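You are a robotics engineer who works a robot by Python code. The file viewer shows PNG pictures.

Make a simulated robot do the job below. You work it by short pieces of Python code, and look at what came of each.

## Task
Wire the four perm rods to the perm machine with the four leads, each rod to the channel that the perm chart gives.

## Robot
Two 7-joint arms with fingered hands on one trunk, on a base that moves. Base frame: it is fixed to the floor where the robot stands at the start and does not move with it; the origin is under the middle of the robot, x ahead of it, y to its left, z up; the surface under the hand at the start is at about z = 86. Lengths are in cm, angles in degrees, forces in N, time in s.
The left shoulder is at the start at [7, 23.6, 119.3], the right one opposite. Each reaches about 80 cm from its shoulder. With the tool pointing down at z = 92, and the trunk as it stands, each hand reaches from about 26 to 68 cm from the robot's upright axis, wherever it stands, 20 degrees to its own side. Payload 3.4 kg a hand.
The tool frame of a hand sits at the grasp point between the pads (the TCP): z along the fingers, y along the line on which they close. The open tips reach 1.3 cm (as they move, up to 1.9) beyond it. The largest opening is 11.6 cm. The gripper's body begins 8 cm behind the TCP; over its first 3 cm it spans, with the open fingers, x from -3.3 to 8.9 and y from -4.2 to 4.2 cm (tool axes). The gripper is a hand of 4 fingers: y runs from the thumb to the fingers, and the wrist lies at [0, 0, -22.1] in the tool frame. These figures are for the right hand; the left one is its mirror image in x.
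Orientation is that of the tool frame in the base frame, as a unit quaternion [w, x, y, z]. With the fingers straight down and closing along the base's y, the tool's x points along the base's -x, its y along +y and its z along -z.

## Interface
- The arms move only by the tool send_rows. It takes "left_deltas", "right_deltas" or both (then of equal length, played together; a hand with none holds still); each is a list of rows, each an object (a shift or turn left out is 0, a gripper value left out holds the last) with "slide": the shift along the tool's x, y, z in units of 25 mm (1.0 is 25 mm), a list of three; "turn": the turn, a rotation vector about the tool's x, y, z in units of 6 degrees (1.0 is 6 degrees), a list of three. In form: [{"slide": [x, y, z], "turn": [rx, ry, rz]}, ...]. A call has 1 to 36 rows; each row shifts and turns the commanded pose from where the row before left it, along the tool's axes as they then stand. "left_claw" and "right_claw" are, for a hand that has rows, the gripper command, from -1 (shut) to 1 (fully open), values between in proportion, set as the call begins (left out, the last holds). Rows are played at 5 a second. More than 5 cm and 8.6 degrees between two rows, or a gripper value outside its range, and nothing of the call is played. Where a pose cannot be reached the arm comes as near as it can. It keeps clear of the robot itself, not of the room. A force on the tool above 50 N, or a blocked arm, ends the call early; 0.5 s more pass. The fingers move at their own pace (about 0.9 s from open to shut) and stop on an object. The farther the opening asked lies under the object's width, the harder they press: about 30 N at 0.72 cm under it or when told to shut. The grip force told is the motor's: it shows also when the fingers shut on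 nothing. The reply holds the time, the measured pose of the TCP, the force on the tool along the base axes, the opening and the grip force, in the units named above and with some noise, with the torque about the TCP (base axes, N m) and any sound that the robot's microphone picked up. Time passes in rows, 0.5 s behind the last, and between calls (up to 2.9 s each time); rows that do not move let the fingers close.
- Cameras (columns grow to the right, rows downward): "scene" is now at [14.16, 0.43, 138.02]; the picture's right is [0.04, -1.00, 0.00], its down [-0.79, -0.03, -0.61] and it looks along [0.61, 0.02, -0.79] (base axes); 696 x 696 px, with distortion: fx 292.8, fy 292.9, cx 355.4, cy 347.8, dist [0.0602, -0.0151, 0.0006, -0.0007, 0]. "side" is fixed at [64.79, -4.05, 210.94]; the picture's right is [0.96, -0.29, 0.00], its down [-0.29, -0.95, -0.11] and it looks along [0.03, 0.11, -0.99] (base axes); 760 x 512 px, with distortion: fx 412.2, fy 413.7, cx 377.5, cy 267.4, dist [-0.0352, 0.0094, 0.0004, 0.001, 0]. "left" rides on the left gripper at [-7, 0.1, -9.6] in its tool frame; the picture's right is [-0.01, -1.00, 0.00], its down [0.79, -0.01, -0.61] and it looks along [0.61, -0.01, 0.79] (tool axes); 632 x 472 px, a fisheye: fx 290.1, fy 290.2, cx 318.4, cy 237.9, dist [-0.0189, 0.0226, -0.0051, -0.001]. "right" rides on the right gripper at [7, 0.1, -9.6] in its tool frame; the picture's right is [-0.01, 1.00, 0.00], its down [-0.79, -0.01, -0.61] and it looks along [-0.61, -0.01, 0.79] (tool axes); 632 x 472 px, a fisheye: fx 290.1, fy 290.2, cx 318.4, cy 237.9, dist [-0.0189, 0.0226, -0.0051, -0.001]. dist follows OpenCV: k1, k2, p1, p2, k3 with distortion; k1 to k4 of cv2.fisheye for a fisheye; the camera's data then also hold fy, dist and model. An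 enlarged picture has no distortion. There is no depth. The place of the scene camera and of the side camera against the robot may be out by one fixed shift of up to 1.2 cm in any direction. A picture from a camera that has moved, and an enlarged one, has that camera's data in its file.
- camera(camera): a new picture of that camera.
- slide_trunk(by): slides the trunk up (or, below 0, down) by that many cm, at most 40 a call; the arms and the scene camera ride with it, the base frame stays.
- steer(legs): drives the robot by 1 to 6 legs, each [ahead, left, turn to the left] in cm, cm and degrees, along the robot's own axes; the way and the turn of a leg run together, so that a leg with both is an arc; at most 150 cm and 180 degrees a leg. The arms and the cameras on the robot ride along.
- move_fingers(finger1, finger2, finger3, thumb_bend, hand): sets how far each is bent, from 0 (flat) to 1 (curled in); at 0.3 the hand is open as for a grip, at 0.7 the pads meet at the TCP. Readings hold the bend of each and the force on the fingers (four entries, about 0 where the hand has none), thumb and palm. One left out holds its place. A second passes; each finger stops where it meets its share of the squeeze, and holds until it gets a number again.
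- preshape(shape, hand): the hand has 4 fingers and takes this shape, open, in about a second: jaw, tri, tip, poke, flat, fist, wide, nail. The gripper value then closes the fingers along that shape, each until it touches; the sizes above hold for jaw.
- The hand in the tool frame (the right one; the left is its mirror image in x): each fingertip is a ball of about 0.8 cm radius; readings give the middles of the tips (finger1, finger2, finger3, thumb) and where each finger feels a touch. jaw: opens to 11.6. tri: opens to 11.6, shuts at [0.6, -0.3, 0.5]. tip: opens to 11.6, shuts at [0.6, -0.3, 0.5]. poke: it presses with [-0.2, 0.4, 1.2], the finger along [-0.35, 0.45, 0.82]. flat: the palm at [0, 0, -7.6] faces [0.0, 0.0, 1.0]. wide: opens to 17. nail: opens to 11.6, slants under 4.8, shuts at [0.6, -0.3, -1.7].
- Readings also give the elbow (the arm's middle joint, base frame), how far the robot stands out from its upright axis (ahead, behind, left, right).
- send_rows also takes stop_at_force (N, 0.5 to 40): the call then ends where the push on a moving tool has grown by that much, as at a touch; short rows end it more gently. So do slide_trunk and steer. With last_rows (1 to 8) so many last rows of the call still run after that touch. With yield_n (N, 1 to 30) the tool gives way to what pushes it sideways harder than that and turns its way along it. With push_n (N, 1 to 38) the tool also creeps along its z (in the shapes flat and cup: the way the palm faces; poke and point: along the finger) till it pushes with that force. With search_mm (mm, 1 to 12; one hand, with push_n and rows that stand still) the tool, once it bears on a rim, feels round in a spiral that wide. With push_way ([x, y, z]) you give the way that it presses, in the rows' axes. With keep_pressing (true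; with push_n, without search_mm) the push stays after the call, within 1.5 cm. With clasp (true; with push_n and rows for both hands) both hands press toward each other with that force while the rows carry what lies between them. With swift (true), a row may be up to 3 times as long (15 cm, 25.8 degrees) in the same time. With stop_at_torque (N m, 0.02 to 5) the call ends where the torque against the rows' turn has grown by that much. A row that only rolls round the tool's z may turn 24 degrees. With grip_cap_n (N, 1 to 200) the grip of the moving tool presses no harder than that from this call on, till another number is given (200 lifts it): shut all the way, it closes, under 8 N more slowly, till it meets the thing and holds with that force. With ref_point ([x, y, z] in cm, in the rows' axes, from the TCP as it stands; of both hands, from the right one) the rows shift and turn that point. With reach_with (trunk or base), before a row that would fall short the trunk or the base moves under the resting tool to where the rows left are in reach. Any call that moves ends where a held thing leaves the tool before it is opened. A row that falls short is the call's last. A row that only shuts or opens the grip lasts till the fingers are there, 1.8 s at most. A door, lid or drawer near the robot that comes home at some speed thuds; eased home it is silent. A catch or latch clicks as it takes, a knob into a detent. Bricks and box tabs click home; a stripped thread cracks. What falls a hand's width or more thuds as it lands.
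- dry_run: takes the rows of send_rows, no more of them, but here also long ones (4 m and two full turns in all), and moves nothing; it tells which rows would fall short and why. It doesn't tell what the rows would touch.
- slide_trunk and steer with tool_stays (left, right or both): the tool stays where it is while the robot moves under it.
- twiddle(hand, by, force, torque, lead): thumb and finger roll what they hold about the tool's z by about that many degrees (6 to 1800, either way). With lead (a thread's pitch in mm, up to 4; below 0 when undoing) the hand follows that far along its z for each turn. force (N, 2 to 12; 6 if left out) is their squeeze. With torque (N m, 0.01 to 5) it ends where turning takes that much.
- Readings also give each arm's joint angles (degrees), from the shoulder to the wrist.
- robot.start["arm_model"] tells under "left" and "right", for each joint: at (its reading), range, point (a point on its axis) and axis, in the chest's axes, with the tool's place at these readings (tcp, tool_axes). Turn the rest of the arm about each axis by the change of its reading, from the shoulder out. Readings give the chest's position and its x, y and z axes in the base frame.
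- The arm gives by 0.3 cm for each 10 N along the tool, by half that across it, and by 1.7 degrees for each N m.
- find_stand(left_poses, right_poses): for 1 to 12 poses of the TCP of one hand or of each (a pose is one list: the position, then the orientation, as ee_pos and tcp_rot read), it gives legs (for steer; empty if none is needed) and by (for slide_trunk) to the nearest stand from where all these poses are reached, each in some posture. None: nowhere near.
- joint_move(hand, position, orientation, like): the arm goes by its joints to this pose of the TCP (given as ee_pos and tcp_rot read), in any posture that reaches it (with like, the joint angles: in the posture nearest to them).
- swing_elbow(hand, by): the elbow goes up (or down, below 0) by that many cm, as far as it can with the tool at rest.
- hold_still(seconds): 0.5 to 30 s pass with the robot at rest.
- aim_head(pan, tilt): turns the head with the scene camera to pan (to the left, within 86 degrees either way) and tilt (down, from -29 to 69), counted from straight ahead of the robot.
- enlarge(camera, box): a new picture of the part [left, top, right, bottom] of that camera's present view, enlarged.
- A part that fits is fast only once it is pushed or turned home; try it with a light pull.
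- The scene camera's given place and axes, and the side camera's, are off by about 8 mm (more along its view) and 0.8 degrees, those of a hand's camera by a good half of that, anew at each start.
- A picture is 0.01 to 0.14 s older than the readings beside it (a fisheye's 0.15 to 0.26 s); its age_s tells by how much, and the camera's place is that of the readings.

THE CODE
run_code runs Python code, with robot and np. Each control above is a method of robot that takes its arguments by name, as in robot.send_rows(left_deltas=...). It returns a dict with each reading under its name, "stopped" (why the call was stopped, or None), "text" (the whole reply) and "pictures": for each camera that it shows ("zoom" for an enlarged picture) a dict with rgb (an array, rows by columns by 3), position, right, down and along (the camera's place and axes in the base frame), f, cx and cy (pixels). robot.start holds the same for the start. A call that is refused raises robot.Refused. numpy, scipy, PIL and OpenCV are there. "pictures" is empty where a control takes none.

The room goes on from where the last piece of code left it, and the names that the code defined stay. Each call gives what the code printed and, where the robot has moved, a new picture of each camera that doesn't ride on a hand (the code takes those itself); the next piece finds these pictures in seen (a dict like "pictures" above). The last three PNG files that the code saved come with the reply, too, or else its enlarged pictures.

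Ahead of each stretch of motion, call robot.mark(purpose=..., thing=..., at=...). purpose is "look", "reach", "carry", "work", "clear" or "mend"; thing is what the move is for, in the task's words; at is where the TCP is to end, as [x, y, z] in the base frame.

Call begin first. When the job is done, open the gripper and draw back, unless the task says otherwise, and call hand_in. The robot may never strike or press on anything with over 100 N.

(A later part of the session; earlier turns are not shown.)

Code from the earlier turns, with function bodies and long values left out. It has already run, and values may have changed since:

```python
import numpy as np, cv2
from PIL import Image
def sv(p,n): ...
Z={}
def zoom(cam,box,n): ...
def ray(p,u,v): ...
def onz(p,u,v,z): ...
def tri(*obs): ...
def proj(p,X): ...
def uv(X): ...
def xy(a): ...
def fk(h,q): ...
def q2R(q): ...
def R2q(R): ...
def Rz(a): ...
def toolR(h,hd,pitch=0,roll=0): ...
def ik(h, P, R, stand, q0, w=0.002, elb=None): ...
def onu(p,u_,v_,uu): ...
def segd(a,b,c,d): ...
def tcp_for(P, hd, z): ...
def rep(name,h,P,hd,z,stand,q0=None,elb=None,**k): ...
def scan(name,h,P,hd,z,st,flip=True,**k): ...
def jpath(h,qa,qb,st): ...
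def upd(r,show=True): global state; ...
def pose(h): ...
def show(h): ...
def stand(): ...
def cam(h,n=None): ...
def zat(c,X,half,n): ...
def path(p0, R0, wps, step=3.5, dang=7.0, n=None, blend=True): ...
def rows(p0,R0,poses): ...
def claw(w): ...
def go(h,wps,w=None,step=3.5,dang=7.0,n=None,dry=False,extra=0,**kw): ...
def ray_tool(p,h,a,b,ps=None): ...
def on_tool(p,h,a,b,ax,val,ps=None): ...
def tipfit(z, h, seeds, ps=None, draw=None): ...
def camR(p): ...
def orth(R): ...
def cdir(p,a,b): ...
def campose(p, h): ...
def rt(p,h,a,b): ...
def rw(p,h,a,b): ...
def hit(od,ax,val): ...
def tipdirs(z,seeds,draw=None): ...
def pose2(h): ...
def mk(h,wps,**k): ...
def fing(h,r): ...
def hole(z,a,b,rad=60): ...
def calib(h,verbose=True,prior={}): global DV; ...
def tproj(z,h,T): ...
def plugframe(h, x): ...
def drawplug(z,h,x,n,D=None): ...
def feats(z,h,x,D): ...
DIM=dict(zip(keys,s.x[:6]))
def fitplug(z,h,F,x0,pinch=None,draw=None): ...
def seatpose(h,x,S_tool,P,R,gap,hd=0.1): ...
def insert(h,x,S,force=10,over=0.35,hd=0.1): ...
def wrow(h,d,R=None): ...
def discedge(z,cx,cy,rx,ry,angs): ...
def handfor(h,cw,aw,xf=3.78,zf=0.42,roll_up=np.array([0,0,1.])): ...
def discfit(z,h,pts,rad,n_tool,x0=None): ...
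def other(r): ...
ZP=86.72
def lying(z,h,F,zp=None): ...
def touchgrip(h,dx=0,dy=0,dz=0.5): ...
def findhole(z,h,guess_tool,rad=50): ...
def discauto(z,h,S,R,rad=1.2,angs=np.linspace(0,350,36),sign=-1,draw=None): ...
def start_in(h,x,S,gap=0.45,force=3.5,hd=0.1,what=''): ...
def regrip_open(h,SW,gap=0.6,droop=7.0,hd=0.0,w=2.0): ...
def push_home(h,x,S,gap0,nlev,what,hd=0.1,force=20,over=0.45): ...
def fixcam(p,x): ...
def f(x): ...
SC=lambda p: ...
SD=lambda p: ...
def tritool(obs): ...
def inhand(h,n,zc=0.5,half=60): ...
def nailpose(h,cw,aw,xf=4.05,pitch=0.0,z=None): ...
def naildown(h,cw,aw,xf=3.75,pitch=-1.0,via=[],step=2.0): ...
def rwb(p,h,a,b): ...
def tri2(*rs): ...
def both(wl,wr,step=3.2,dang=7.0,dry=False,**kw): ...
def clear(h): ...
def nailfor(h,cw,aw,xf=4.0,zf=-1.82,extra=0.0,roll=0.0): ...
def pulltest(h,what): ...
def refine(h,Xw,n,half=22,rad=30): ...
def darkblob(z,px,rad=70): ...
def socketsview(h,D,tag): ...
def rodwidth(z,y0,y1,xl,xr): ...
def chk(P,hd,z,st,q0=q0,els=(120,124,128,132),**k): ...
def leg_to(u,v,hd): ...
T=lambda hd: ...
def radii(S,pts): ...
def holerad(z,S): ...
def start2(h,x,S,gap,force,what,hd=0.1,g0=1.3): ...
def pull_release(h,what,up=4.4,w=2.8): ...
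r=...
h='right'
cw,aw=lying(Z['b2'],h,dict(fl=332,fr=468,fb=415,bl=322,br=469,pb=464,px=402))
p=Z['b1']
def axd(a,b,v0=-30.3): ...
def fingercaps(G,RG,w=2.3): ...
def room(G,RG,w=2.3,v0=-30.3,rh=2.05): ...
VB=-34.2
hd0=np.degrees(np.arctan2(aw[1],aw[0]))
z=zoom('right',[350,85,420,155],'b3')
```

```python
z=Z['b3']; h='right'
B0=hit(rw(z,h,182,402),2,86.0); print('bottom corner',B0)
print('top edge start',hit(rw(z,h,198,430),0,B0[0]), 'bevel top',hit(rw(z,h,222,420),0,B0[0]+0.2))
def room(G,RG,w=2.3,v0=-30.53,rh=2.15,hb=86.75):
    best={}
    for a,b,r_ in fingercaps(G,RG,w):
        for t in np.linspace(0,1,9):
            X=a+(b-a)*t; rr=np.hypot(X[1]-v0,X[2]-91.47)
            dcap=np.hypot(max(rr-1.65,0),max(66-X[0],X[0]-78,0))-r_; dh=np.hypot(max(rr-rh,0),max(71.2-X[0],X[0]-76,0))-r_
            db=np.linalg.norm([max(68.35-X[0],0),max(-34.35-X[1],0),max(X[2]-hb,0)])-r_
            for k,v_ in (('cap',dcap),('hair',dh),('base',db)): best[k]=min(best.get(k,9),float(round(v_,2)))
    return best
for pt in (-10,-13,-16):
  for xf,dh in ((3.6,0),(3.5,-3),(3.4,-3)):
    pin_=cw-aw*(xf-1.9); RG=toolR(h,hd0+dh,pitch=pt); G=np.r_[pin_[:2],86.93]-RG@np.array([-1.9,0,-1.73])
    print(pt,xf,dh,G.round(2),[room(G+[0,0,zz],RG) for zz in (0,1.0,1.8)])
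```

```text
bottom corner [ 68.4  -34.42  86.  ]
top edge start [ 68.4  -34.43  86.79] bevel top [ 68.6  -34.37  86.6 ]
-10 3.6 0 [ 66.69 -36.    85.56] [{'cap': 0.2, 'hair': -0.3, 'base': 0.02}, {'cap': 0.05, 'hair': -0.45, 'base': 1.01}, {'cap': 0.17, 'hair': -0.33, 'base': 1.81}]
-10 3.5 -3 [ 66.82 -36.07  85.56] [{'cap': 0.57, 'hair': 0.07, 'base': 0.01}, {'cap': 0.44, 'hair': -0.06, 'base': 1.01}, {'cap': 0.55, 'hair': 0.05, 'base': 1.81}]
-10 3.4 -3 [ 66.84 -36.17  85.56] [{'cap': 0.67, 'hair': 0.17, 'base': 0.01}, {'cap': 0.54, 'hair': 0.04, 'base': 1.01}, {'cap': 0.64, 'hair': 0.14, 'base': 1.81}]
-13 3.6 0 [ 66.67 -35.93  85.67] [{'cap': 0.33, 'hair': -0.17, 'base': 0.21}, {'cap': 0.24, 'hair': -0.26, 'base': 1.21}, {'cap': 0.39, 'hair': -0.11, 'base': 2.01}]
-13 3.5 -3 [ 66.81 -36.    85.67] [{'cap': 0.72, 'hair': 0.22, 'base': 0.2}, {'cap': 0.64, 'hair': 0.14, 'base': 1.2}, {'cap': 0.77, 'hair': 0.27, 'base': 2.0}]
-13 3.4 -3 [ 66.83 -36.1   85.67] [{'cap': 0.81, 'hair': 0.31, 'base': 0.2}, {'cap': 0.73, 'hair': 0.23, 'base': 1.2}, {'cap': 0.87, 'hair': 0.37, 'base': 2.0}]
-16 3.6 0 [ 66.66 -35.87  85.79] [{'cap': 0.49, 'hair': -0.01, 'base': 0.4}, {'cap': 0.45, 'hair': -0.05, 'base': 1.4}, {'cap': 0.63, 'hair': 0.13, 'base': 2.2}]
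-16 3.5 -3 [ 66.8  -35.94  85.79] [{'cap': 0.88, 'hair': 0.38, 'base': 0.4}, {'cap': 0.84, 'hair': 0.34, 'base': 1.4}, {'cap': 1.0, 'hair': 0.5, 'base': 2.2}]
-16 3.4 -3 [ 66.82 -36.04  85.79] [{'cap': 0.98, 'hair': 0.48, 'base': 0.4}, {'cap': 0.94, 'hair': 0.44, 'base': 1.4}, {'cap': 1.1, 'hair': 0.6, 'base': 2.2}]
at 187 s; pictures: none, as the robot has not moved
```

```python
h='right'
pin_=cw-aw*(3.47-1.9); RG=toolR(h,hd0-4,pitch=-14); G=np.r_[pin_[:2],86.93]-RG@np.array([-1.9,0.03,-1.73]); print(G,[room(G+[0,0,zz],RG) for zz in (0,1,1.8)])
P,R=pose2(h)
ps=path(P,R,[(G+[-0.1,-0.7,3.0],RG),(G+[0,-0.05,0.55],RG)],step=1.1,dang=4)
r=upd(robot.send_rows(right_deltas=rows(P,R,ps)+[wrow(h,[0,0,-0.16],RG)]*6,stop_at_force=4.5)); show(h); fing(h,r); other(r); print(pose2(h)[0],clear(h))
p=cam(h,'b4'); z=inhand(h,'b5',zc=-1.3,half=70)
```

```text
[ 66.82 -36.01  85.71] [{'cap': 0.9, 'hair': 0.4, 'base': 0.27}, {'cap': 0.84, 'hair': 0.34, 'base': 1.27}, {'cap': 0.98, 'hair': 0.48, 'base': 2.07}]
t 191.2 stopped: stopped in row 14 (right hand): the force on the tool changed by as much as was asked; the commanded pose now lies on the row's line, as far along as the tool got
right tcp [ 66.94 -36.05  85.68] hd -80.4 pitch -13.7 z [-0.04  0.23 -0.97] F [0.66 1.47 2.1 ] w 2.29 grip 0.1 q [  59.   43. -107.   90.   71.  -42.   60.] elbow [ 59. -63. 126.]
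[[1.86, 1.91, -1.75], [-1.93, 1.91, -1.73], [-1.9, -1.83, -1.79], [1.94, -1.85, -1.69]] [0.1, 0.7, 0.9, 0.1, 0.1, 0.1] ['right_touch: [-, [-2.27, 1.73, -0.95], [-2.26, -1.64, -0.82], -]']
["stopped in row 14 (right hand): the force on the tool changed by as much as was asked; the commanded pose now lies on the row's line, as far along as the tool got"]
[ 66.85 -36.02  85.66] 16.9
at 191 s; pictures: scene, side, b4.png, b5.png
```

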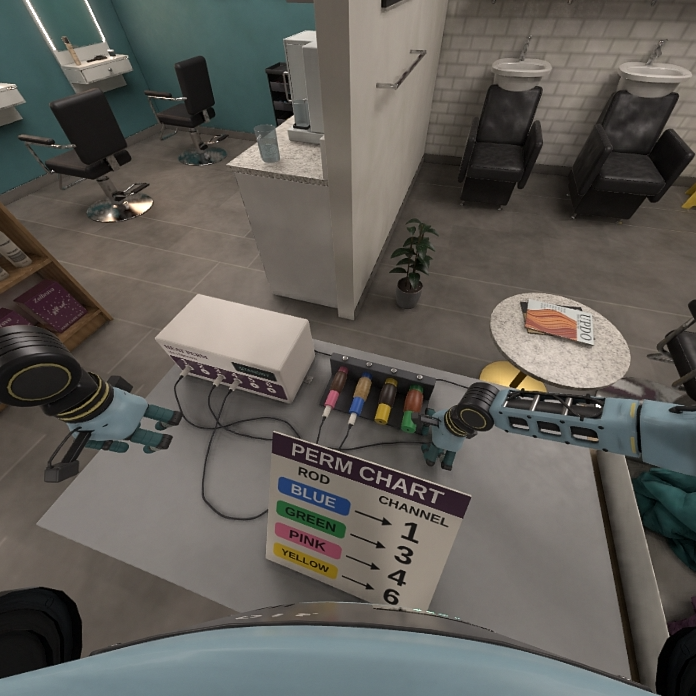

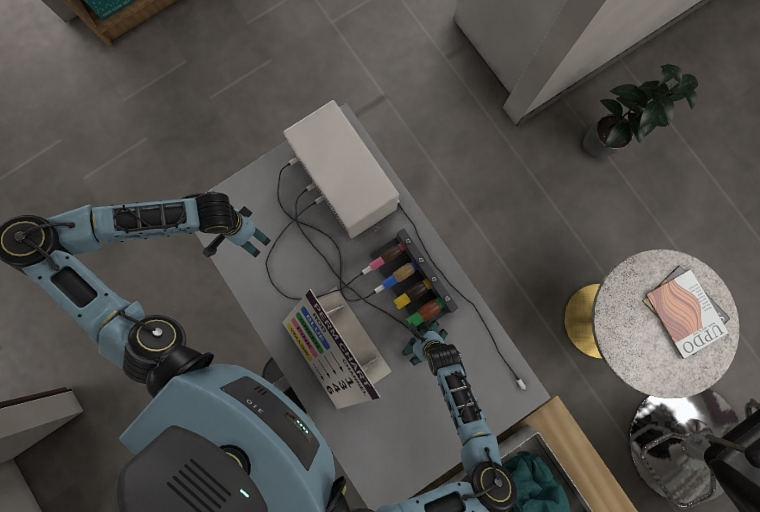

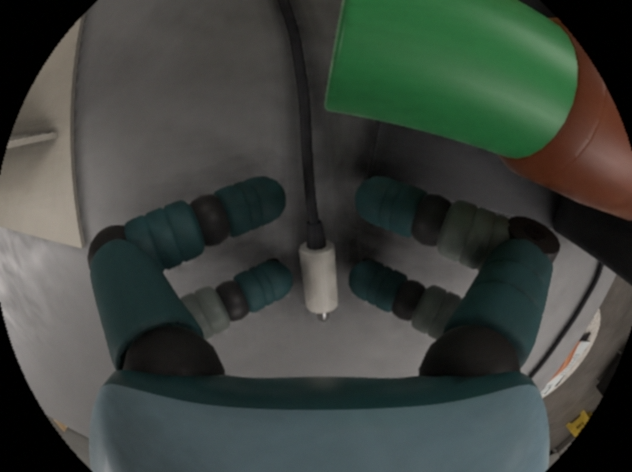

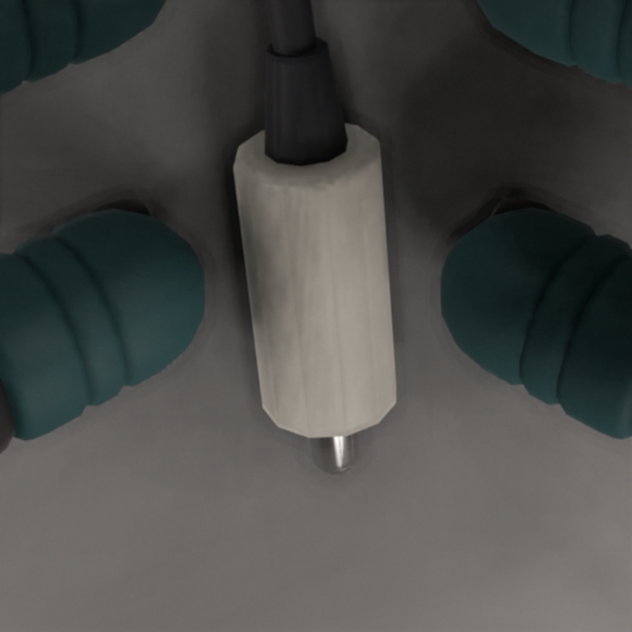

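```python
h='right'
r=upd(robot.send_rows(right_deltas=[wrow(h,[0,0,-0.15]),{},{},{}],right_claw=-1,grip_cap_n=8)); show(h); fing(h,r); other(r)
z=inhand(h,'b6',zc=-1.3,half=70)
RODV=[(-10.9,1.2),(-17.35,1.33),(-23.85,1.47),(-30.45,1.62)]
def roomall(G,RG,w=1.0,plug=None):
    best={}; C=fingercaps(G,RG,w)+[(G+RG@np.array([3.5,0,-11.5]),G+RG@np.array([7.5,0,-10]),1.5)]
    if plug is not None:
        c,a,l,up=plugframe('right',plug); C+=[(G+RG@(c+a*0.76),G+RG@c,0.2),(G+RG@(c-a*0.5),G+RG@(c-a*2.3),0.7)]
    for a,b,r_ in C:
        for t in np.linspace(0,1,7):
            X=a+(b-a)*t
            for v0,rc in RODV:
                rr=np.hypot(X[1]-v0,X[2]-91.47)
                d=min(np.hypot(max(rr-rc,0),max(66-X[0],X[0]-78,0)),np.hypot(max(rr-rc-0.5,0),max(71.2-X[0],X[0]-76,0)))-r_
                best['rod']=min(best.get('rod',9),float(round(d,2)))
            db=np.linalg.norm([max(68.35-X[0],0),max(-34.35-X[1],0),max(X[2]-86.8,0)])-r_
            best['base']=min(best.get('base',9),float(round(db,2)))
    return best
def atpinch(h,Pn,hd,pt):
    R=toolR(h,hd,pitch=pt); return np.array(Pn,float)-R@np.array([1.9 if h=='left' else -1.9,0,-1.7]),R
P,R=pose2(h); pn=P+R@np.array([-1.9,0,-1.7]); print(pn)
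ps=path(P,R,[(P+[-0.3,-0.25,1.4],R)],n=2)
ps+=path(ps[-1][0],R,[atpinch(h,(64.6,-38.4,90.3),-74,-14),atpinch(h,(62.6,-36.3,92.0),-48,-14),atpinch(h,(62.3,-32,91.8),-10,-14),atpinch(h,(62.55,-30.4,91.55),-3,-14)],step=2.0,dang=7.5)
for p_,R_ in ps: print(p_.round(1),roomall(p_,R_,plug=[-3.45,0,-1.9,4,14]))
```

```text
t 192.5 stopped: None
right tcp [ 66.98 -35.93  85.76] hd -80.4 pitch -13.5 z [-0.04  0.23 -0.97] F [0.26 0.86 2.4 ] w 0.28 grip 8.5 q [  59.   43. -107.   90.   71.  -42.   59.] elbow [ 59. -64. 126.]
[[1.94, 0.7, -1.85], [-1.86, 1.27, -1.81], [-1.87, -1.38, -1.83], [1.92, -0.63, -1.86]] [0.0, 4.9, 4.6, 0.0, 0.1, 0.0] ['right_touch: [-, [-1.99, 0.78, -1.52], [-1.92, -0.67, -1.63], -]']
[]
[ 67.32 -38.18  86.83]
[ 66.8 -36.1  86.3] {'rod': 0.47, 'base': 0.91}
[ 66.6 -36.2  87. ] {'rod': 0.64, 'base': 1.63}
[ 65.9 -36.2  87.6] {'rod': 0.62, 'base': 2.5}
[ 64.8 -36.2  88.4] {'rod': 0.66, 'base': 3.75}
[ 63.7 -36.   89.2] {'rod': 0.91, 'base': 4.67}
[ 62.9 -35.6  89.7] {'rod': 0.54, 'base': 4.91}
[ 62.1 -35.2  90.2] {'rod': 0.56, 'base': 5.25}
[ 61.5 -34.8  90.6] {'rod': 1.12, 'base': 5.72}
[ 61.  -34.3  90.7] {'rod': 0.72, 'base': 6.08}
[ 60.8 -33.8  90.8] {'rod': 0.1, 'base': 6.25}
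[ 60.6 -33.2  90.7] {'rod': 0.02, 'base': 6.1}
[ 60.4 -32.7  90.7] {'rod': 0.5, 'base': 5.93}
[ 60.3 -32.1  90.6] {'rod': 1.2, 'base': 5.9}
[ 60.2 -31.5  90.6] {'rod': 1.14, 'base': 5.83}
[ 60.2 -30.8  90.5] {'rod': 1.03, 'base': 5.68}
[ 60.3 -30.3  90.4] {'rod': 0.94, 'base': 5.55}
at 193 s; pictures: scene, side, b6.png
```

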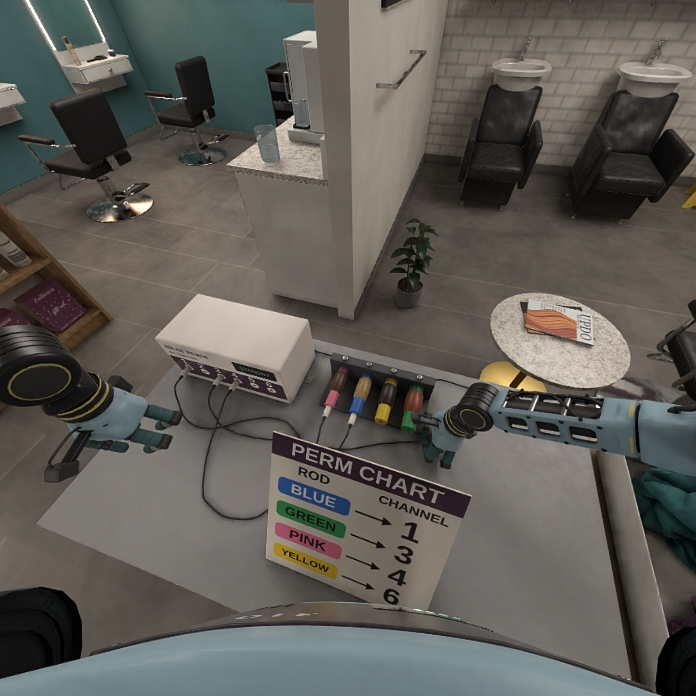

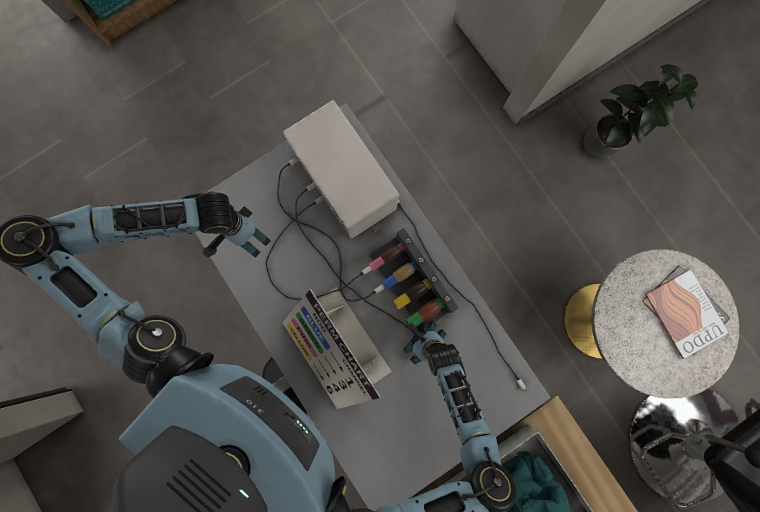

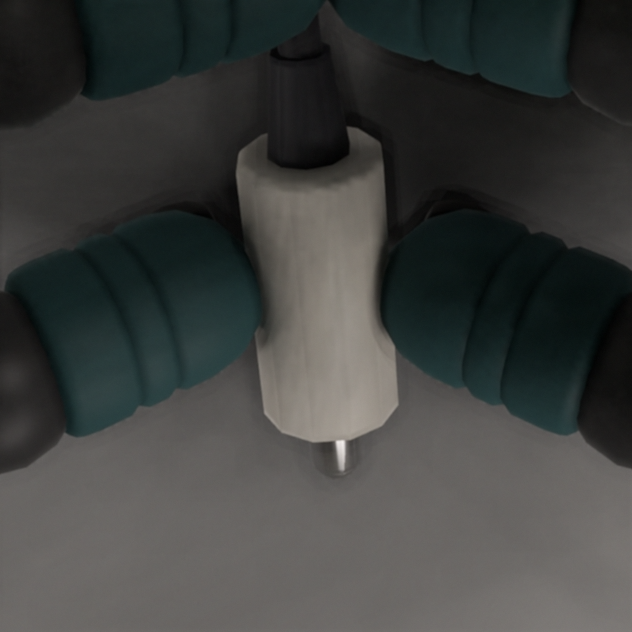

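```python
h='right'
P,R=pose2(h)
ps=path(P,R,[(P+[-0.3,-0.35,1.4],R)],n=2)
ps+=path(ps[-1][0],R,[atpinch(h,(64.4,-38.7,90.6),-74,-14),atpinch(h,(62.2,-36.6,92.9),-48,-14),atpinch(h,(61.9,-32,92.6),-10,-14),atpinch(h,(62.6,-30.5,91.6),-3.5,-14)],step=2.0,dang=7.5)
print(min(roomall(p_,R_,plug=[-3.45,0,-1.9,4,14])['rod'] for p_,R_ in ps[2:]),len(ps))
robot.mark(purpose='carry',thing='lead B plug to the green rod',at=xy(ps[-1][0]).tolist())
r=upd(robot.send_rows(right_deltas=rows(P,R,ps)+[{},{},{}])); show(h); fing(h,r); other(r); print(pose2(h)[0],clear(h))
p=cam(h,'b7'); z=inhand(h,'b8',zc=-1.6,half=75)
```

```text
0.79 16
t 196.6 stopped: None
right tcp [ 60.15 -30.26  90.37] hd -3.9 pitch -13.9 z [-0.24  0.02 -0.97] F [ 0.34  0.42 -0.8 ] w 0.26 grip 8.1 q [  69.   29. -112.   92.   83.  -61.   -6.] elbow [ 62. -57. 128.]
[[1.92, 0.53, -1.93], [-1.89, 1.18, -1.85], [-1.94, -1.24, -1.78], [1.97, -0.61, -1.9]] [0.0, 5.6, 5.5, 0.1, 0.0, 0.0] ['right_touch: [-, [-1.92, 0.67, -1.69], [-1.93, -0.72, -1.63], -]']
[]
[ 60.28 -30.42  90.23] 14.6
at 197 s; pictures: scene, side, b7.png, b8.png
```

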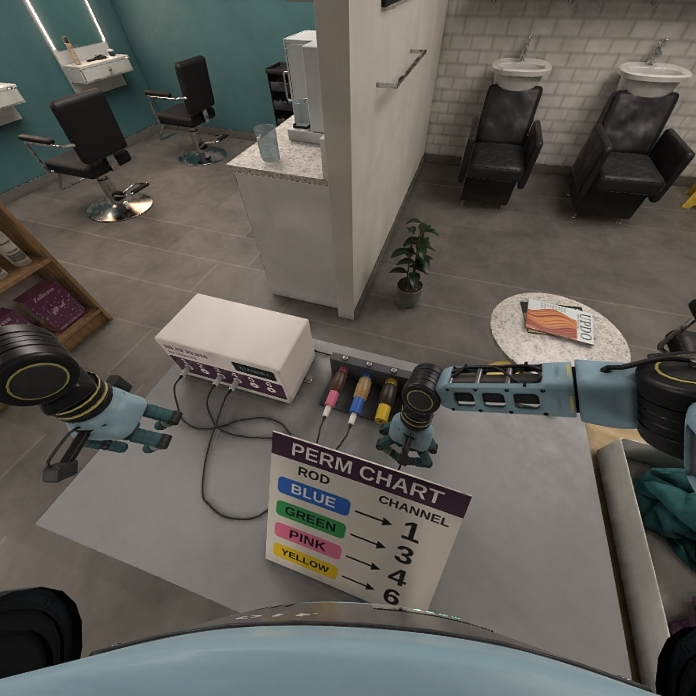

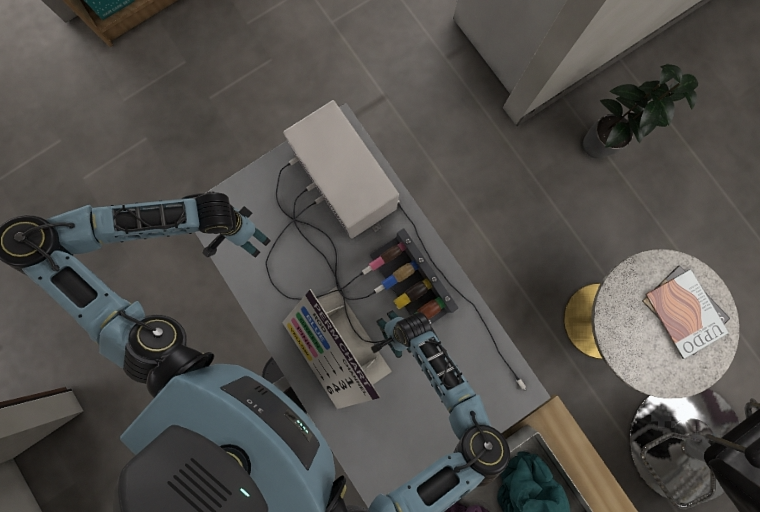

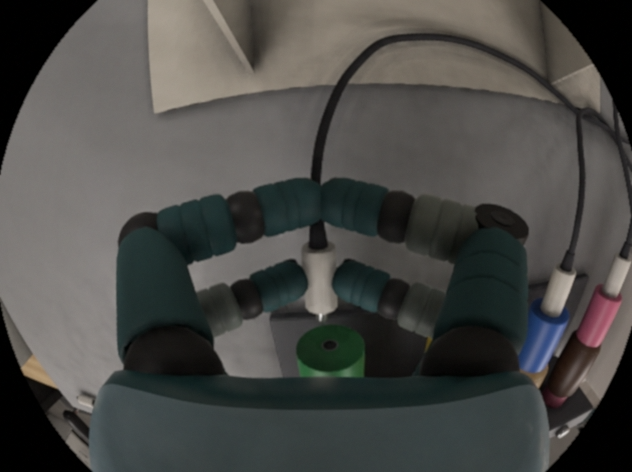

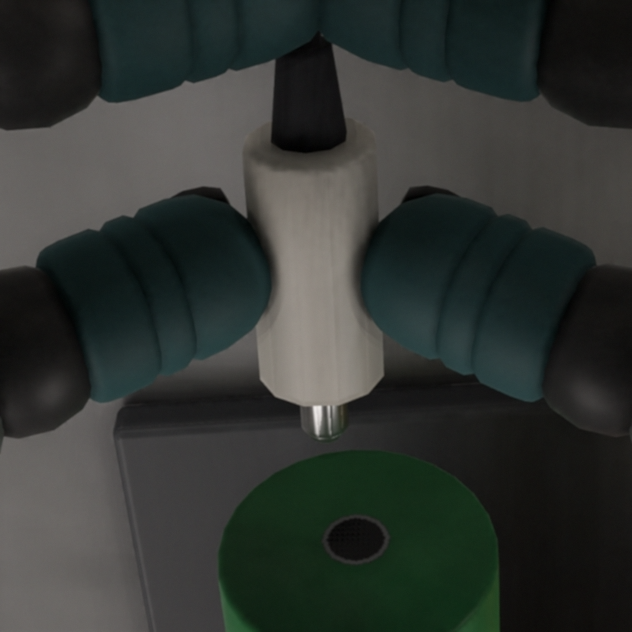

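```python
h='right'
z=Z['b8']; P,R=z['ps']
F=dict(kb=153,kl=271,kr=347,bl=244,br=378,fb=405,fl=259,fr=384,pb=440,px=324)
xB=fitplug(z,h,F,[-3.45,0,-1.9,3,14],draw='b9.png')
a,b,n=hole(z,356,539,rad=45); print(a,b,n)
ring=[(323,540),(389,539),(356,514),(356,564)]
for ax,val in [(0,65.96),(0,66.2),(2,91.47)]:
    X=hit(rw(z,h,356,539),ax,val); S0=R.T@(X-P); print(X,S0,radii(S0,ring),radii(S0,[(219,562),(498,560)]))
c,aa,l,up=plugframe(h,xB); print('pin tip world',P+R@(c+aa*DIM['pin']),'axis',R@aa, 'pinch-line z',(c-aa*(c[0]+1.9)/aa[0]))
```

```text
plug [-3.28  0.07 -1.79  2.47 15.46] sd [0.06 0.01 0.05 0.2  0.7 ] rms 0.56 pin tip [-4.2   0.11 -2.04]
355.1787709497207 538.715704531347 1611
[ 65.96 -30.35  91.65] [-5.15  0.46 -2.75] [0.38 0.38 0.39 0.37] [1.58 1.61]
[ 66.2  -30.35  91.41] [-5.44  0.47 -2.58] [0.39 0.39 0.4  0.38] [1.62 1.66]
[ 66.14 -30.35  91.47] [-5.37  0.47 -2.62] [0.39 0.39 0.4  0.38] [1.61 1.65]
pin tip world [ 64.85 -30.62  91.19] axis [ 1.   -0.03  0.03] pinch-line z [-1.9   0.01 -1.4 ]
at 197 s; pictures: b9.png
```

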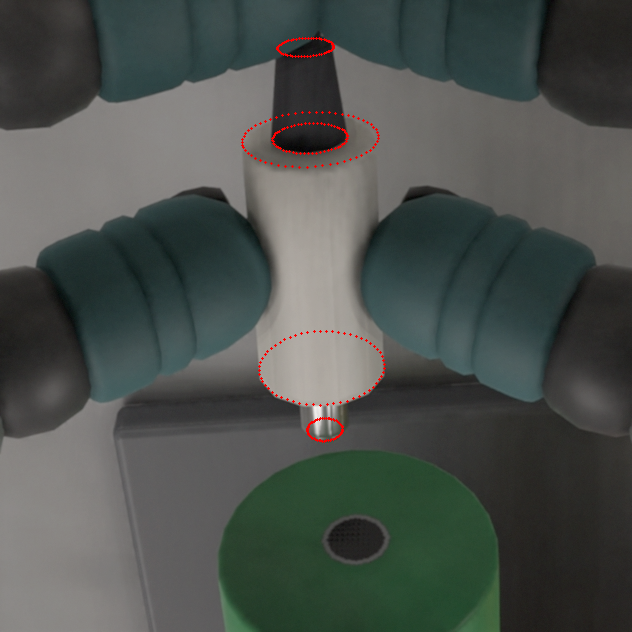

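```python
h='right'
z=Z['b8']; P,R=z['ps']; Sw=hit(rw(z,h,355.7,539),0,66.05); S=R.T@(Sw-P); print(Sw,S)
A_=seatpose(h,xB,S,P,R,0,0.1); print('seat',A_[0],roomall(*A_))
r=start2(h,xB,S,0.7,2.5,'lead B plug into the green rod')
z=inhand(h,'b10',zc=-1.6,half=75)
zz=zoom('right',[295,295,347,347],'b11')
```

```text
[ 66.05 -30.35  91.56] [-5.26  0.46 -2.69]
seat [ 62.42 -30.28  90.72] {'rod': 0.34, 'base': 5.38}
t 198.7 stopped: None
right tcp [ 61.54 -30.27  90.66] hd -2.4 pitch -15.6 z [-0.27  0.02 -0.96] F [-0.15 -0.48  0.5 ] w 0.0 grip 7.8 q [  69.   28. -110.   88.   87.  -63.  -12.] elbow [ 62. -56. 128.]
[[1.86, 0.59, -1.71], [-1.9, 0.66, -2.03], [-1.85, -0.65, -2.11], [1.82, -0.47, -1.79]] [0.0, 0.0, 0.0, 0.0, 0.0, 0.0] []
[]
aim [ 61.72 -30.28  90.72] now [ 61.61 -30.33  90.63]
at 199 s; pictures: scene, side, b10.png, b11.png
```

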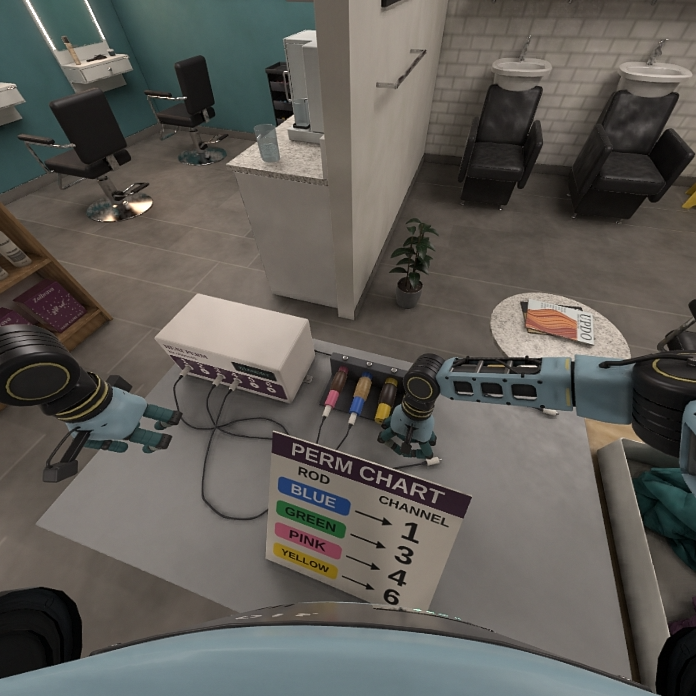

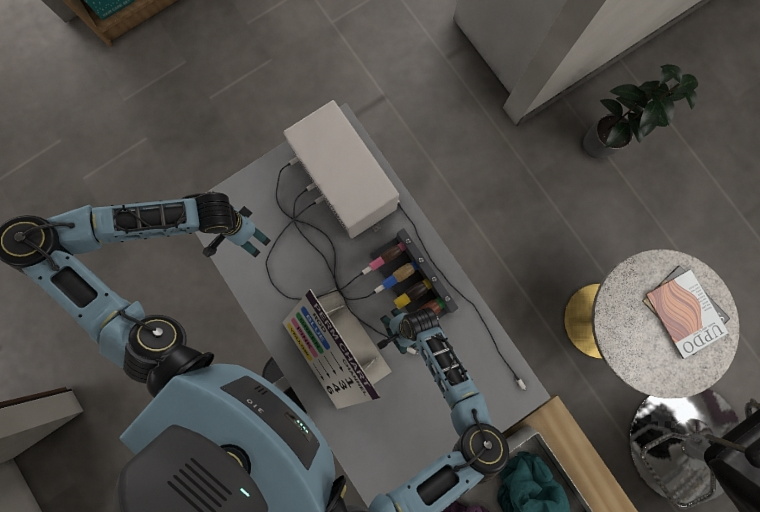

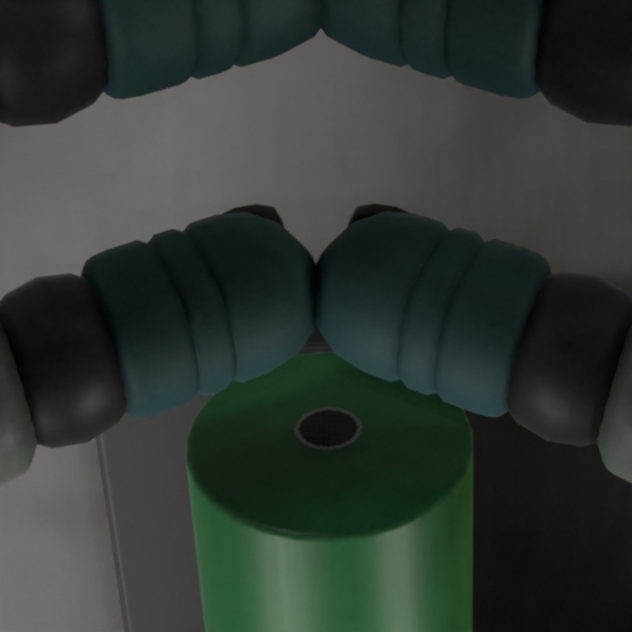

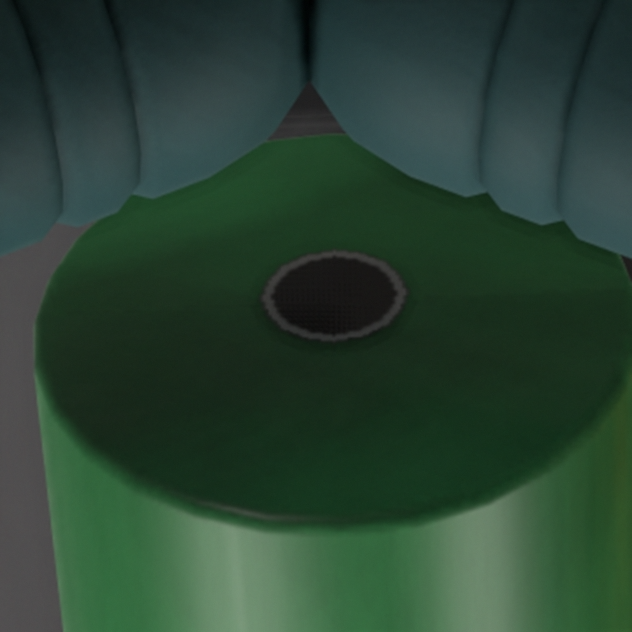

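```python
h='right'
p=cam(h,'b12'); p['ps']=pose2(h)
zs=zoom('scene',[380,420,470,490],'s4')
zs=zoom('side',[370,310,440,380],'s5')
```

```text
at 199 s; pictures: b12.png, s4.png, s5.png
```

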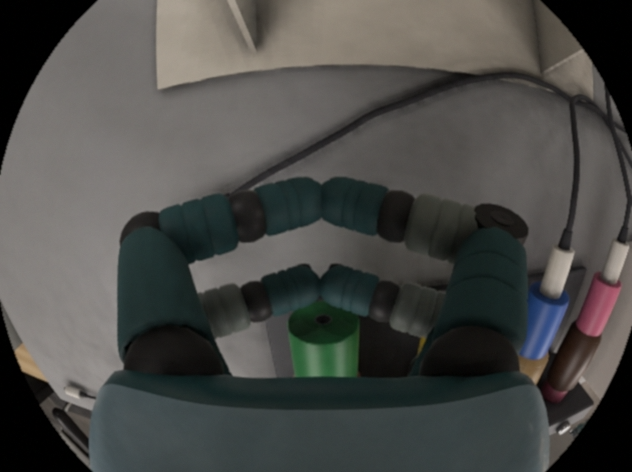

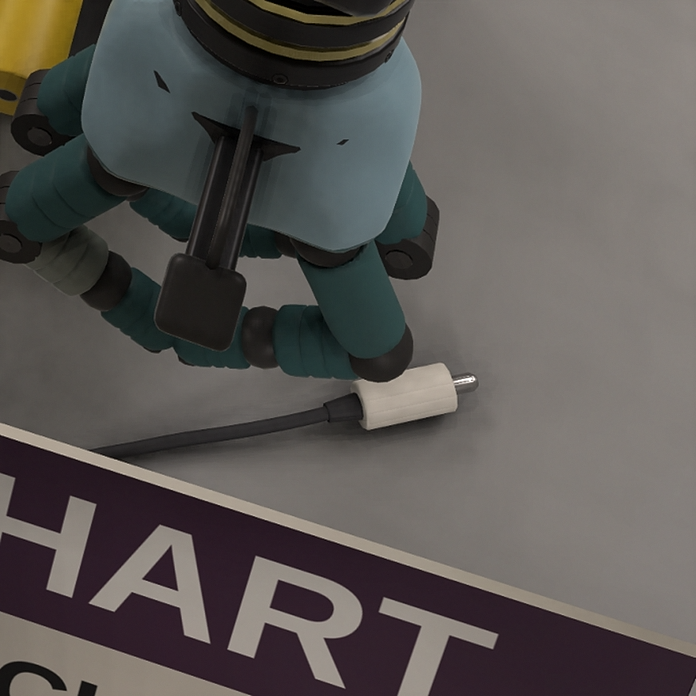

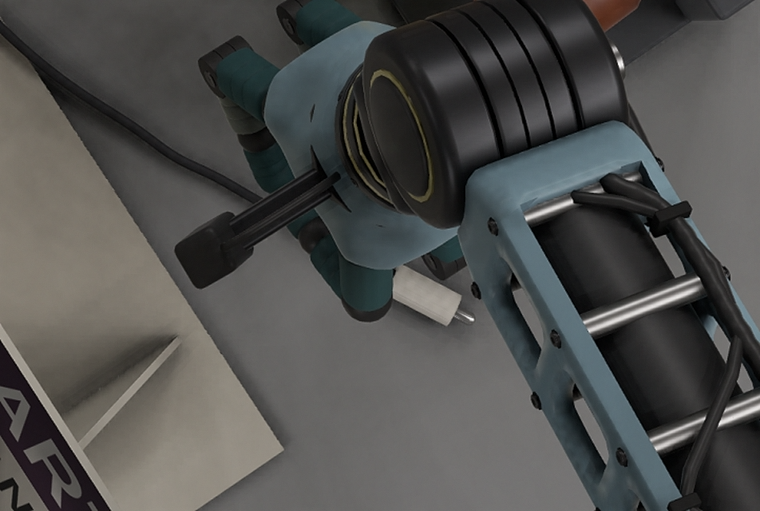

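```python
h='right'
f1=uv(onz(SC(Z['s4']),454,387,ZP)); r1=uv(onz(SC(Z['s4']),360,405,ZP))
f2=uv(onz(SD(Z['s5']),454,311,ZP)); r2=uv(onz(SD(Z['s5']),398,283,ZP))
print(f1,r1,np.degrees(np.arctan2(*(f1-r1)[1::-1])),f2,r2,np.degrees(np.arctan2(*(f2-r2)[1::-1])))
p=Z['b12']
for a,b in [(236,190),(300,156),(365,117),(430,92),(480,77)]: print(hit(rw(p,h,a,b),2,86.2))
cwB=(f1+f2)/2; d_=(f1-r1)/np.linalg.norm(f1-r1)+(f2-r2)/np.linalg.norm(f2-r2); awB=d_/np.linalg.norm(d_); hd0=np.degrees(np.arctan2(awB[1],awB[0]))
for dh in (0,-4,-8):
    G,RG=atpinch(h,np.r_[(cwB-awB*1.75)[:2],86.9],hd0+dh,-1.5); print(dh,G,[roomall(G+[0,0,zz],RG,w=2.3) for zz in (0,1,1.8,3)])
```

```text
[ 63.17 -38.32  86.72] [ 61.79 -35.74  86.72] -61.910113609197595 [ 63.28 -38.39  86.72] [ 62.01 -36.22  86.72] -59.70305895808227
[ 61.07 -35.01  86.2 ]
[ 59.43 -31.25  86.2 ]
[ 57.41 -27.68  86.2 ]
[ 55.86 -23.92  86.2 ]
[ 54.57 -20.57  86.2 ]
0 [ 61.42 -35.13  85.25] [{'rod': -1.25, 'base': 1.68}, {'rod': -1.25, 'base': 2.49}, {'rod': -1.25, 'base': 3.15}, {'rod': -1.25, 'base': 4.15}]
-4 [ 61.54 -35.07  85.25] [{'rod': -1.25, 'base': 1.62}, {'rod': -1.25, 'base': 2.45}, {'rod': -1.25, 'base': 3.12}, {'rod': -1.25, 'base': 4.12}]
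-8 [ 61.67 -35.02  85.25] [{'rod': -1.25, 'base': 1.62}, {'rod': -1.25, 'base': 2.45}, {'rod': -1.25, 'base': 3.11}, {'rod': -1.24, 'base': 4.12}]
at 199 s; pictures: none, as the robot has not moved
```

```python
h='right'
P,R=pose2(h)
wps=[(np.array([60.6,-31.5,91.8]),toolR(h,-12,pitch=-12)),(np.array([61.0,-34.5,92.0]),toolR(h,-55,pitch=-5)),(np.array([62.0,-35.9,90.6]),toolR(h,-92,pitch=-1.5))]
ps=path(P,R,wps,step=2.5,dang=7.8); print(len(ps),[roomall(p_,R_,w=3.4)['rod'] for p_,R_ in ps],[np.round((p_+R_@np.array([8.9,0,-9.6])),1).tolist() for p_,R_ in ps[:8]])
robot.mark(purpose='mend',thing='lead B free plug (pick it up again)',at=xy([61.0,-35.7,85.2]).tolist())
r=upd(robot.send_rows(right_deltas=rows(P,R,ps)+[{},{}],right_claw=claw(3.4),grip_cap_n=200)); show(h); fing(h,r); other(r); print(pose2(h)[0],clear(h))
p=cam(h,'b13'); p['ps']=pose2(h)
z=zat(h,[62.5,-37.0,86.7],55,'b14'); z['ps']=pose2(h)
```

```text
14 [1.36, 1.59, 1.38, 0.94, 0.74, 0.92, 1.45, 2.1, 1.59, 1.21, 1.07, 1.27, 1.53, 1.64] [[55.0, -30.2, 102.6], [54.3, -30.1, 102.8], [54.1, -29.7, 102.9], [54.4, -29.2, 102.8], [54.7, -28.8, 102.7], [55.2, -28.5, 102.6], [55.7, -28.2, 102.5], [56.5, -27.9, 102.3]]
t 202.1 stopped: None
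right tcp [ 62.16 -35.94  90.73] hd -91.6 pitch -1.5 z [ 0.    0.03 -1.  ] F [-0.11  0.66  0.3 ] w 3.38 grip 0.0 q [  64.   43. -108.  107.   58.  -63.   92.] elbow [ 59. -63. 128.]
[[1.94, 2.37, -1.76], [-1.89, 2.36, -1.7], [-1.85, -2.52, -1.64], [1.88, -2.47, -1.7]] [0.0, 0.0, 0.0, 0.1, 0.0, 0.1] []
[]
[ 62.13 -35.92  90.67] 11.6
at 202 s; pictures: scene, side, b13.png, b14.png
```

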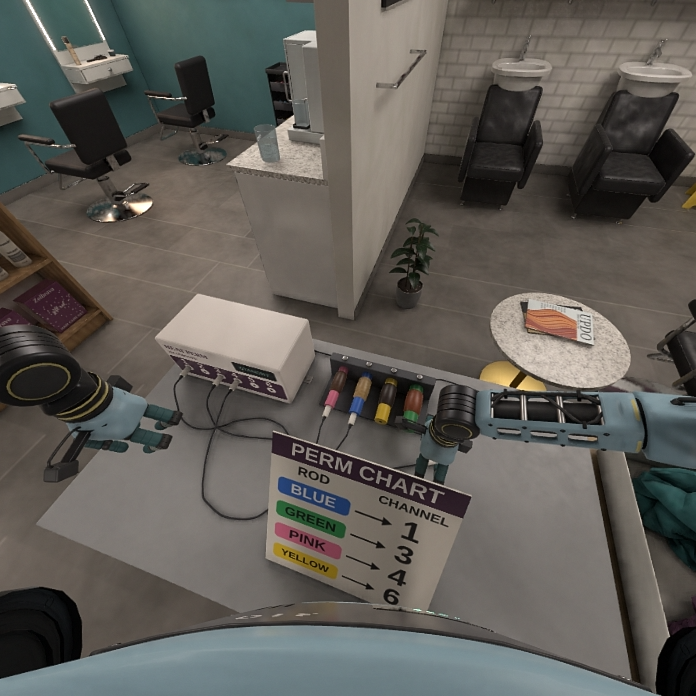

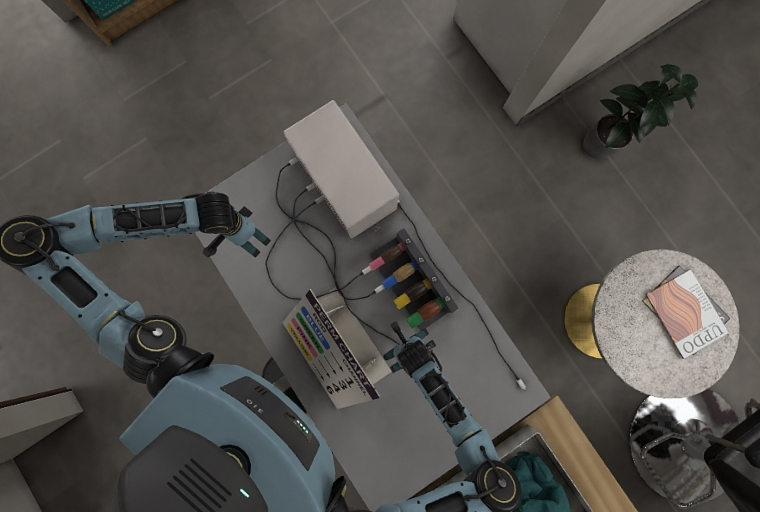

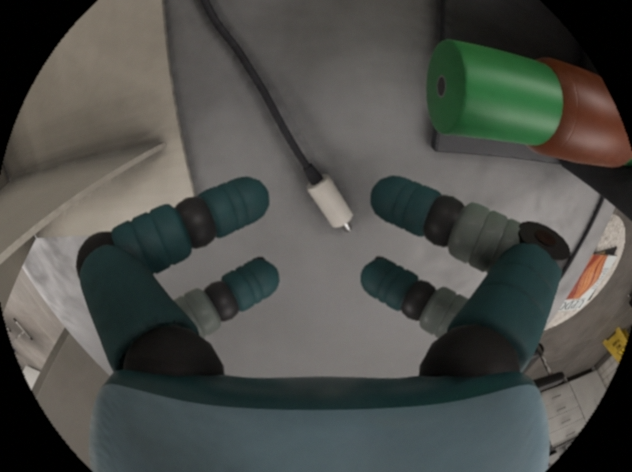

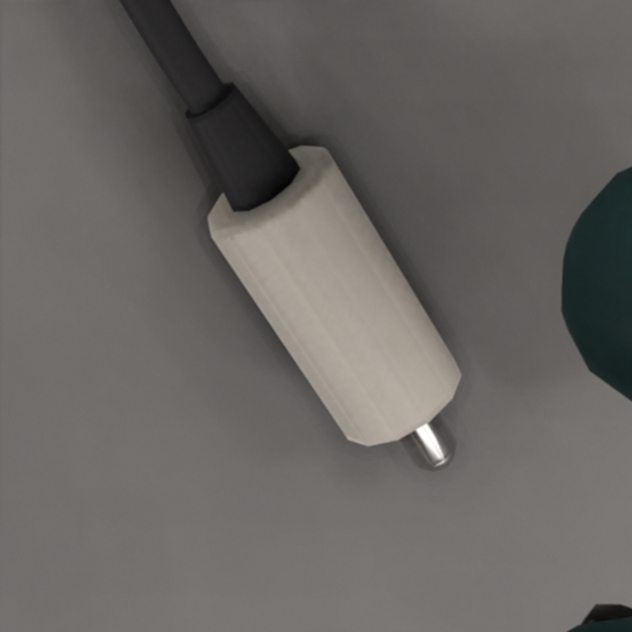

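```python
h='right'
z=Z['b14']; p=Z['b13']
tp=hit(rw(z,h,436,450),2,ZP); re=hit(rw(z,h,210,98),2,ZP); a_=(tp-re)/np.linalg.norm(tp-re); cwB=tp-a_*0.76; print(tp,re,np.linalg.norm(tp-re),cwB,np.degrees(np.arctan2(a_[1],a_[0])))
for a,b in [(300,153),(270,105),(242,57),(205,5)]: print('cord',hit(rw(p,h,a,b),2,86.25))
print('green',hit(rw(p,h,441,86),2,91.47),'rib foot',hit(rw(p,h,163,147),2,86.3),'base edge',hit(rw(p,h,192,195),2,86.3))
for c,v_,hd in [(62.1,-35.6,-92),(60.4,-35.8,-92),(61.0,-35.5,-85),(61.0,-35.5,-80)]:
    G=np.array([c,v_,85.3]); RG=toolR(h,hd,pitch=-1.5); print(c,v_,hd,[roomall(G+[0,0,zz],RG,w=3.4) for zz in (0,1.5)],'near rear knuckle',G+RG@np.array([1.9,-6.45,-4.7]))
```

```text
[ 63.73 -39.13  86.72] [ 61.55 -35.16  86.72] 4.528357243134762 [ 63.36 -38.46  86.72] -61.23299651853763
cord [ 61.17 -34.59  86.25]
cord [ 59.83 -31.91  86.25]
cord [ 58.65 -29.3   86.25]
cord [ 57.01 -26.25  86.25]
green [ 66.22 -30.39  91.47] rib foot [ 53.42 -33.44  86.3 ] base edge [ 54.55 -36.65  86.3 ]
62.1 -35.6 -92 [{'rod': 0.83, 'base': 1.46}, {'rod': 0.73, 'base': 2.65}] near rear knuckle [ 55.72 -33.6   90.05]
60.4 -35.8 -92 [{'rod': 1.04, 'base': 2.3}, {'rod': 0.93, 'base': 3.67}] near rear knuckle [ 54.02 -33.8   90.05]
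61.0 -35.5 -85 [{'rod': 0.09, 'base': 2.17}, {'rod': -0.15, 'base': 3.45}] near rear knuckle [ 54.42 -34.29  90.05]
61.0 -35.5 -80 [{'rod': -0.36, 'base': 2.25}, {'rod': -0.69, 'base': 3.58}] near rear knuckle [ 54.34 -34.87  90.05]
at 202 s; pictures: none, as the robot has not moved
```

```python
h='right'
RG=toolR(h,-89.5,pitch=-1.2); G=np.array([62.2,-35.4,85.2]); print([roomall(G+[0,0,zz],RG,w=3.4) for zz in (0,1,1.5,2.5)])
P,R=pose2(h)
ps=path(P,R,[(G+[0,-0.45,2.2],RG),(G+[0,0,0.55],RG)],step=1.1,dang=4)
r=upd(robot.send_rows(right_deltas=rows(P,R,ps)+[wrow(h,[0,0,-0.16],RG)]*6,stop_at_force=4)); show(h); fing(h,r); other(r); print(pose2(h)[0],clear(h))
p=cam(h,'b15')
```

```text
[{'rod': 0.36, 'base': 1.35}, {'rod': 0.27, 'base': 2.15}, {'rod': 0.22, 'base': 2.55}, {'rod': 0.37, 'base': 3.41}]
t 205.8 stopped: stopped in row 13 (right hand): the force on the tool changed by as much as was asked; the commanded pose now lies on the row's line, as far along as the tool got
right tcp [ 62.2  -35.41  85.24] hd -89.9 pitch -1.1 z [ 0.    0.02 -1.  ] F [0.62 0.33 1.4 ] w 3.34 grip 0.0 q [  59.   36. -110.   96.   56.  -57.   89.] elbow [ 59. -60. 125.]
[[1.94, 2.37, -1.76], [-1.89, 2.36, -1.7], [-1.85, -2.52, -1.64], [1.88, -2.47, -1.7]] [0.0, 0.7, 0.7, 0.1, 0.0, 0.1] ['right_touch: [-, [-2.27, 2.32, -0.84], [-2.32, -2.25, -0.85], -]']
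["stopped in row 13 (right hand): the force on the tool changed by as much as was asked; the commanded pose now lies on the row's line, as far along as the tool got"]
[ 62.15 -35.43  85.17] 11.4
at 206 s; pictures: scene, side, b15.png
```

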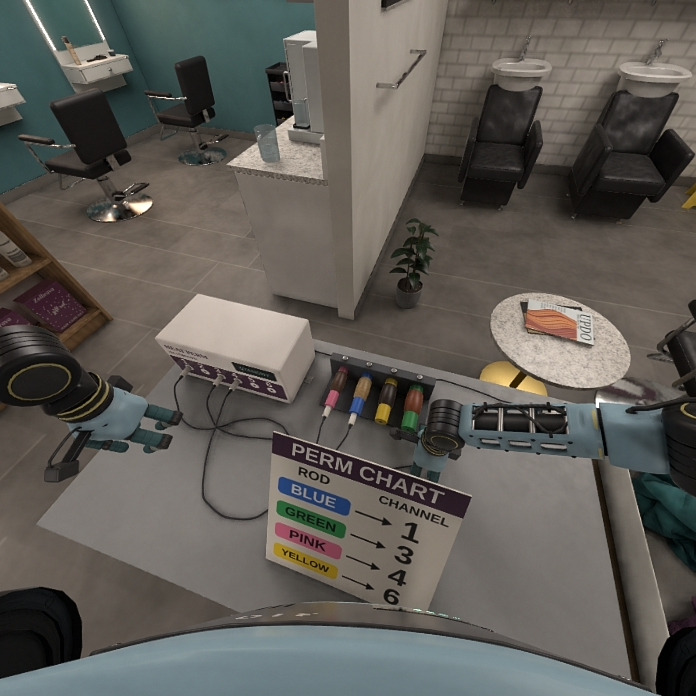

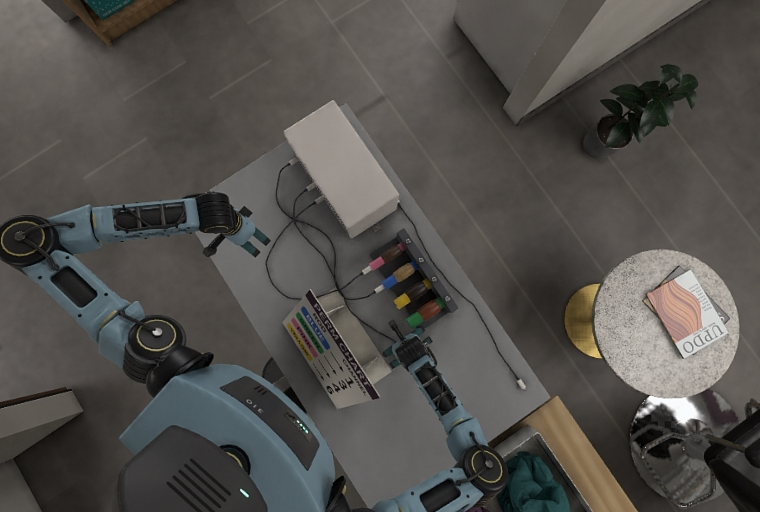

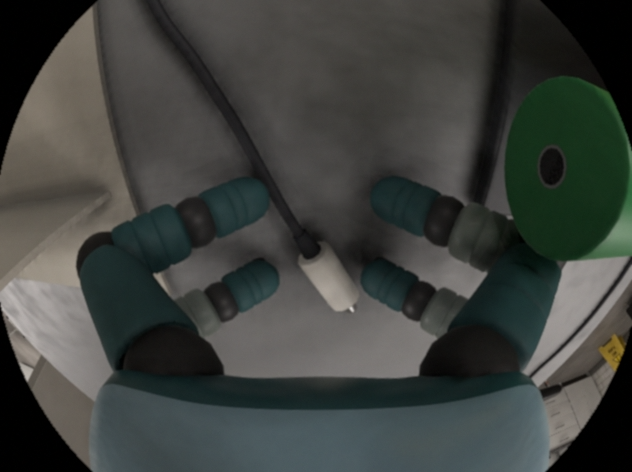

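```python
h='right'
r=upd(robot.send_rows(right_deltas=[wrow(h,[-0.3,0,0.04]),wrow(h,[-0.3,0,0]),wrow(h,[-0.3,0,0]),wrow(h,[-0.2,0,0]),{}],right_claw=claw(1.6),grip_cap_n=4)); show(h); fing(h,r); other(r); print(pose2(h)[0],clear(h))
p=cam(h,'b16'); z=inhand(h,'b17',zc=-1.3,half=70)
```

```text
t 207.1 stopped: None
right tcp [ 61.2  -35.33  85.29] hd -89.8 pitch -1.2 z [ 0.    0.02 -1.  ] F [-0.42  0.34 -0.6 ] w 1.6 grip 0.1 q [  58.   37. -110.   98.   54.  -57.   91.] elbow [ 59. -61. 125.]
[[1.98, 1.56, -1.85], [-1.93, 1.6, -1.83], [-1.93, -1.6, -1.82], [1.93, -1.59, -1.77]] [0.0, 0.1, 0.0, 0.0, 0.0, 0.0] []
[]
[ 61.15 -35.34  85.3 ] 10.6
at 207 s; pictures: scene, side, b16.png, b17.png
```

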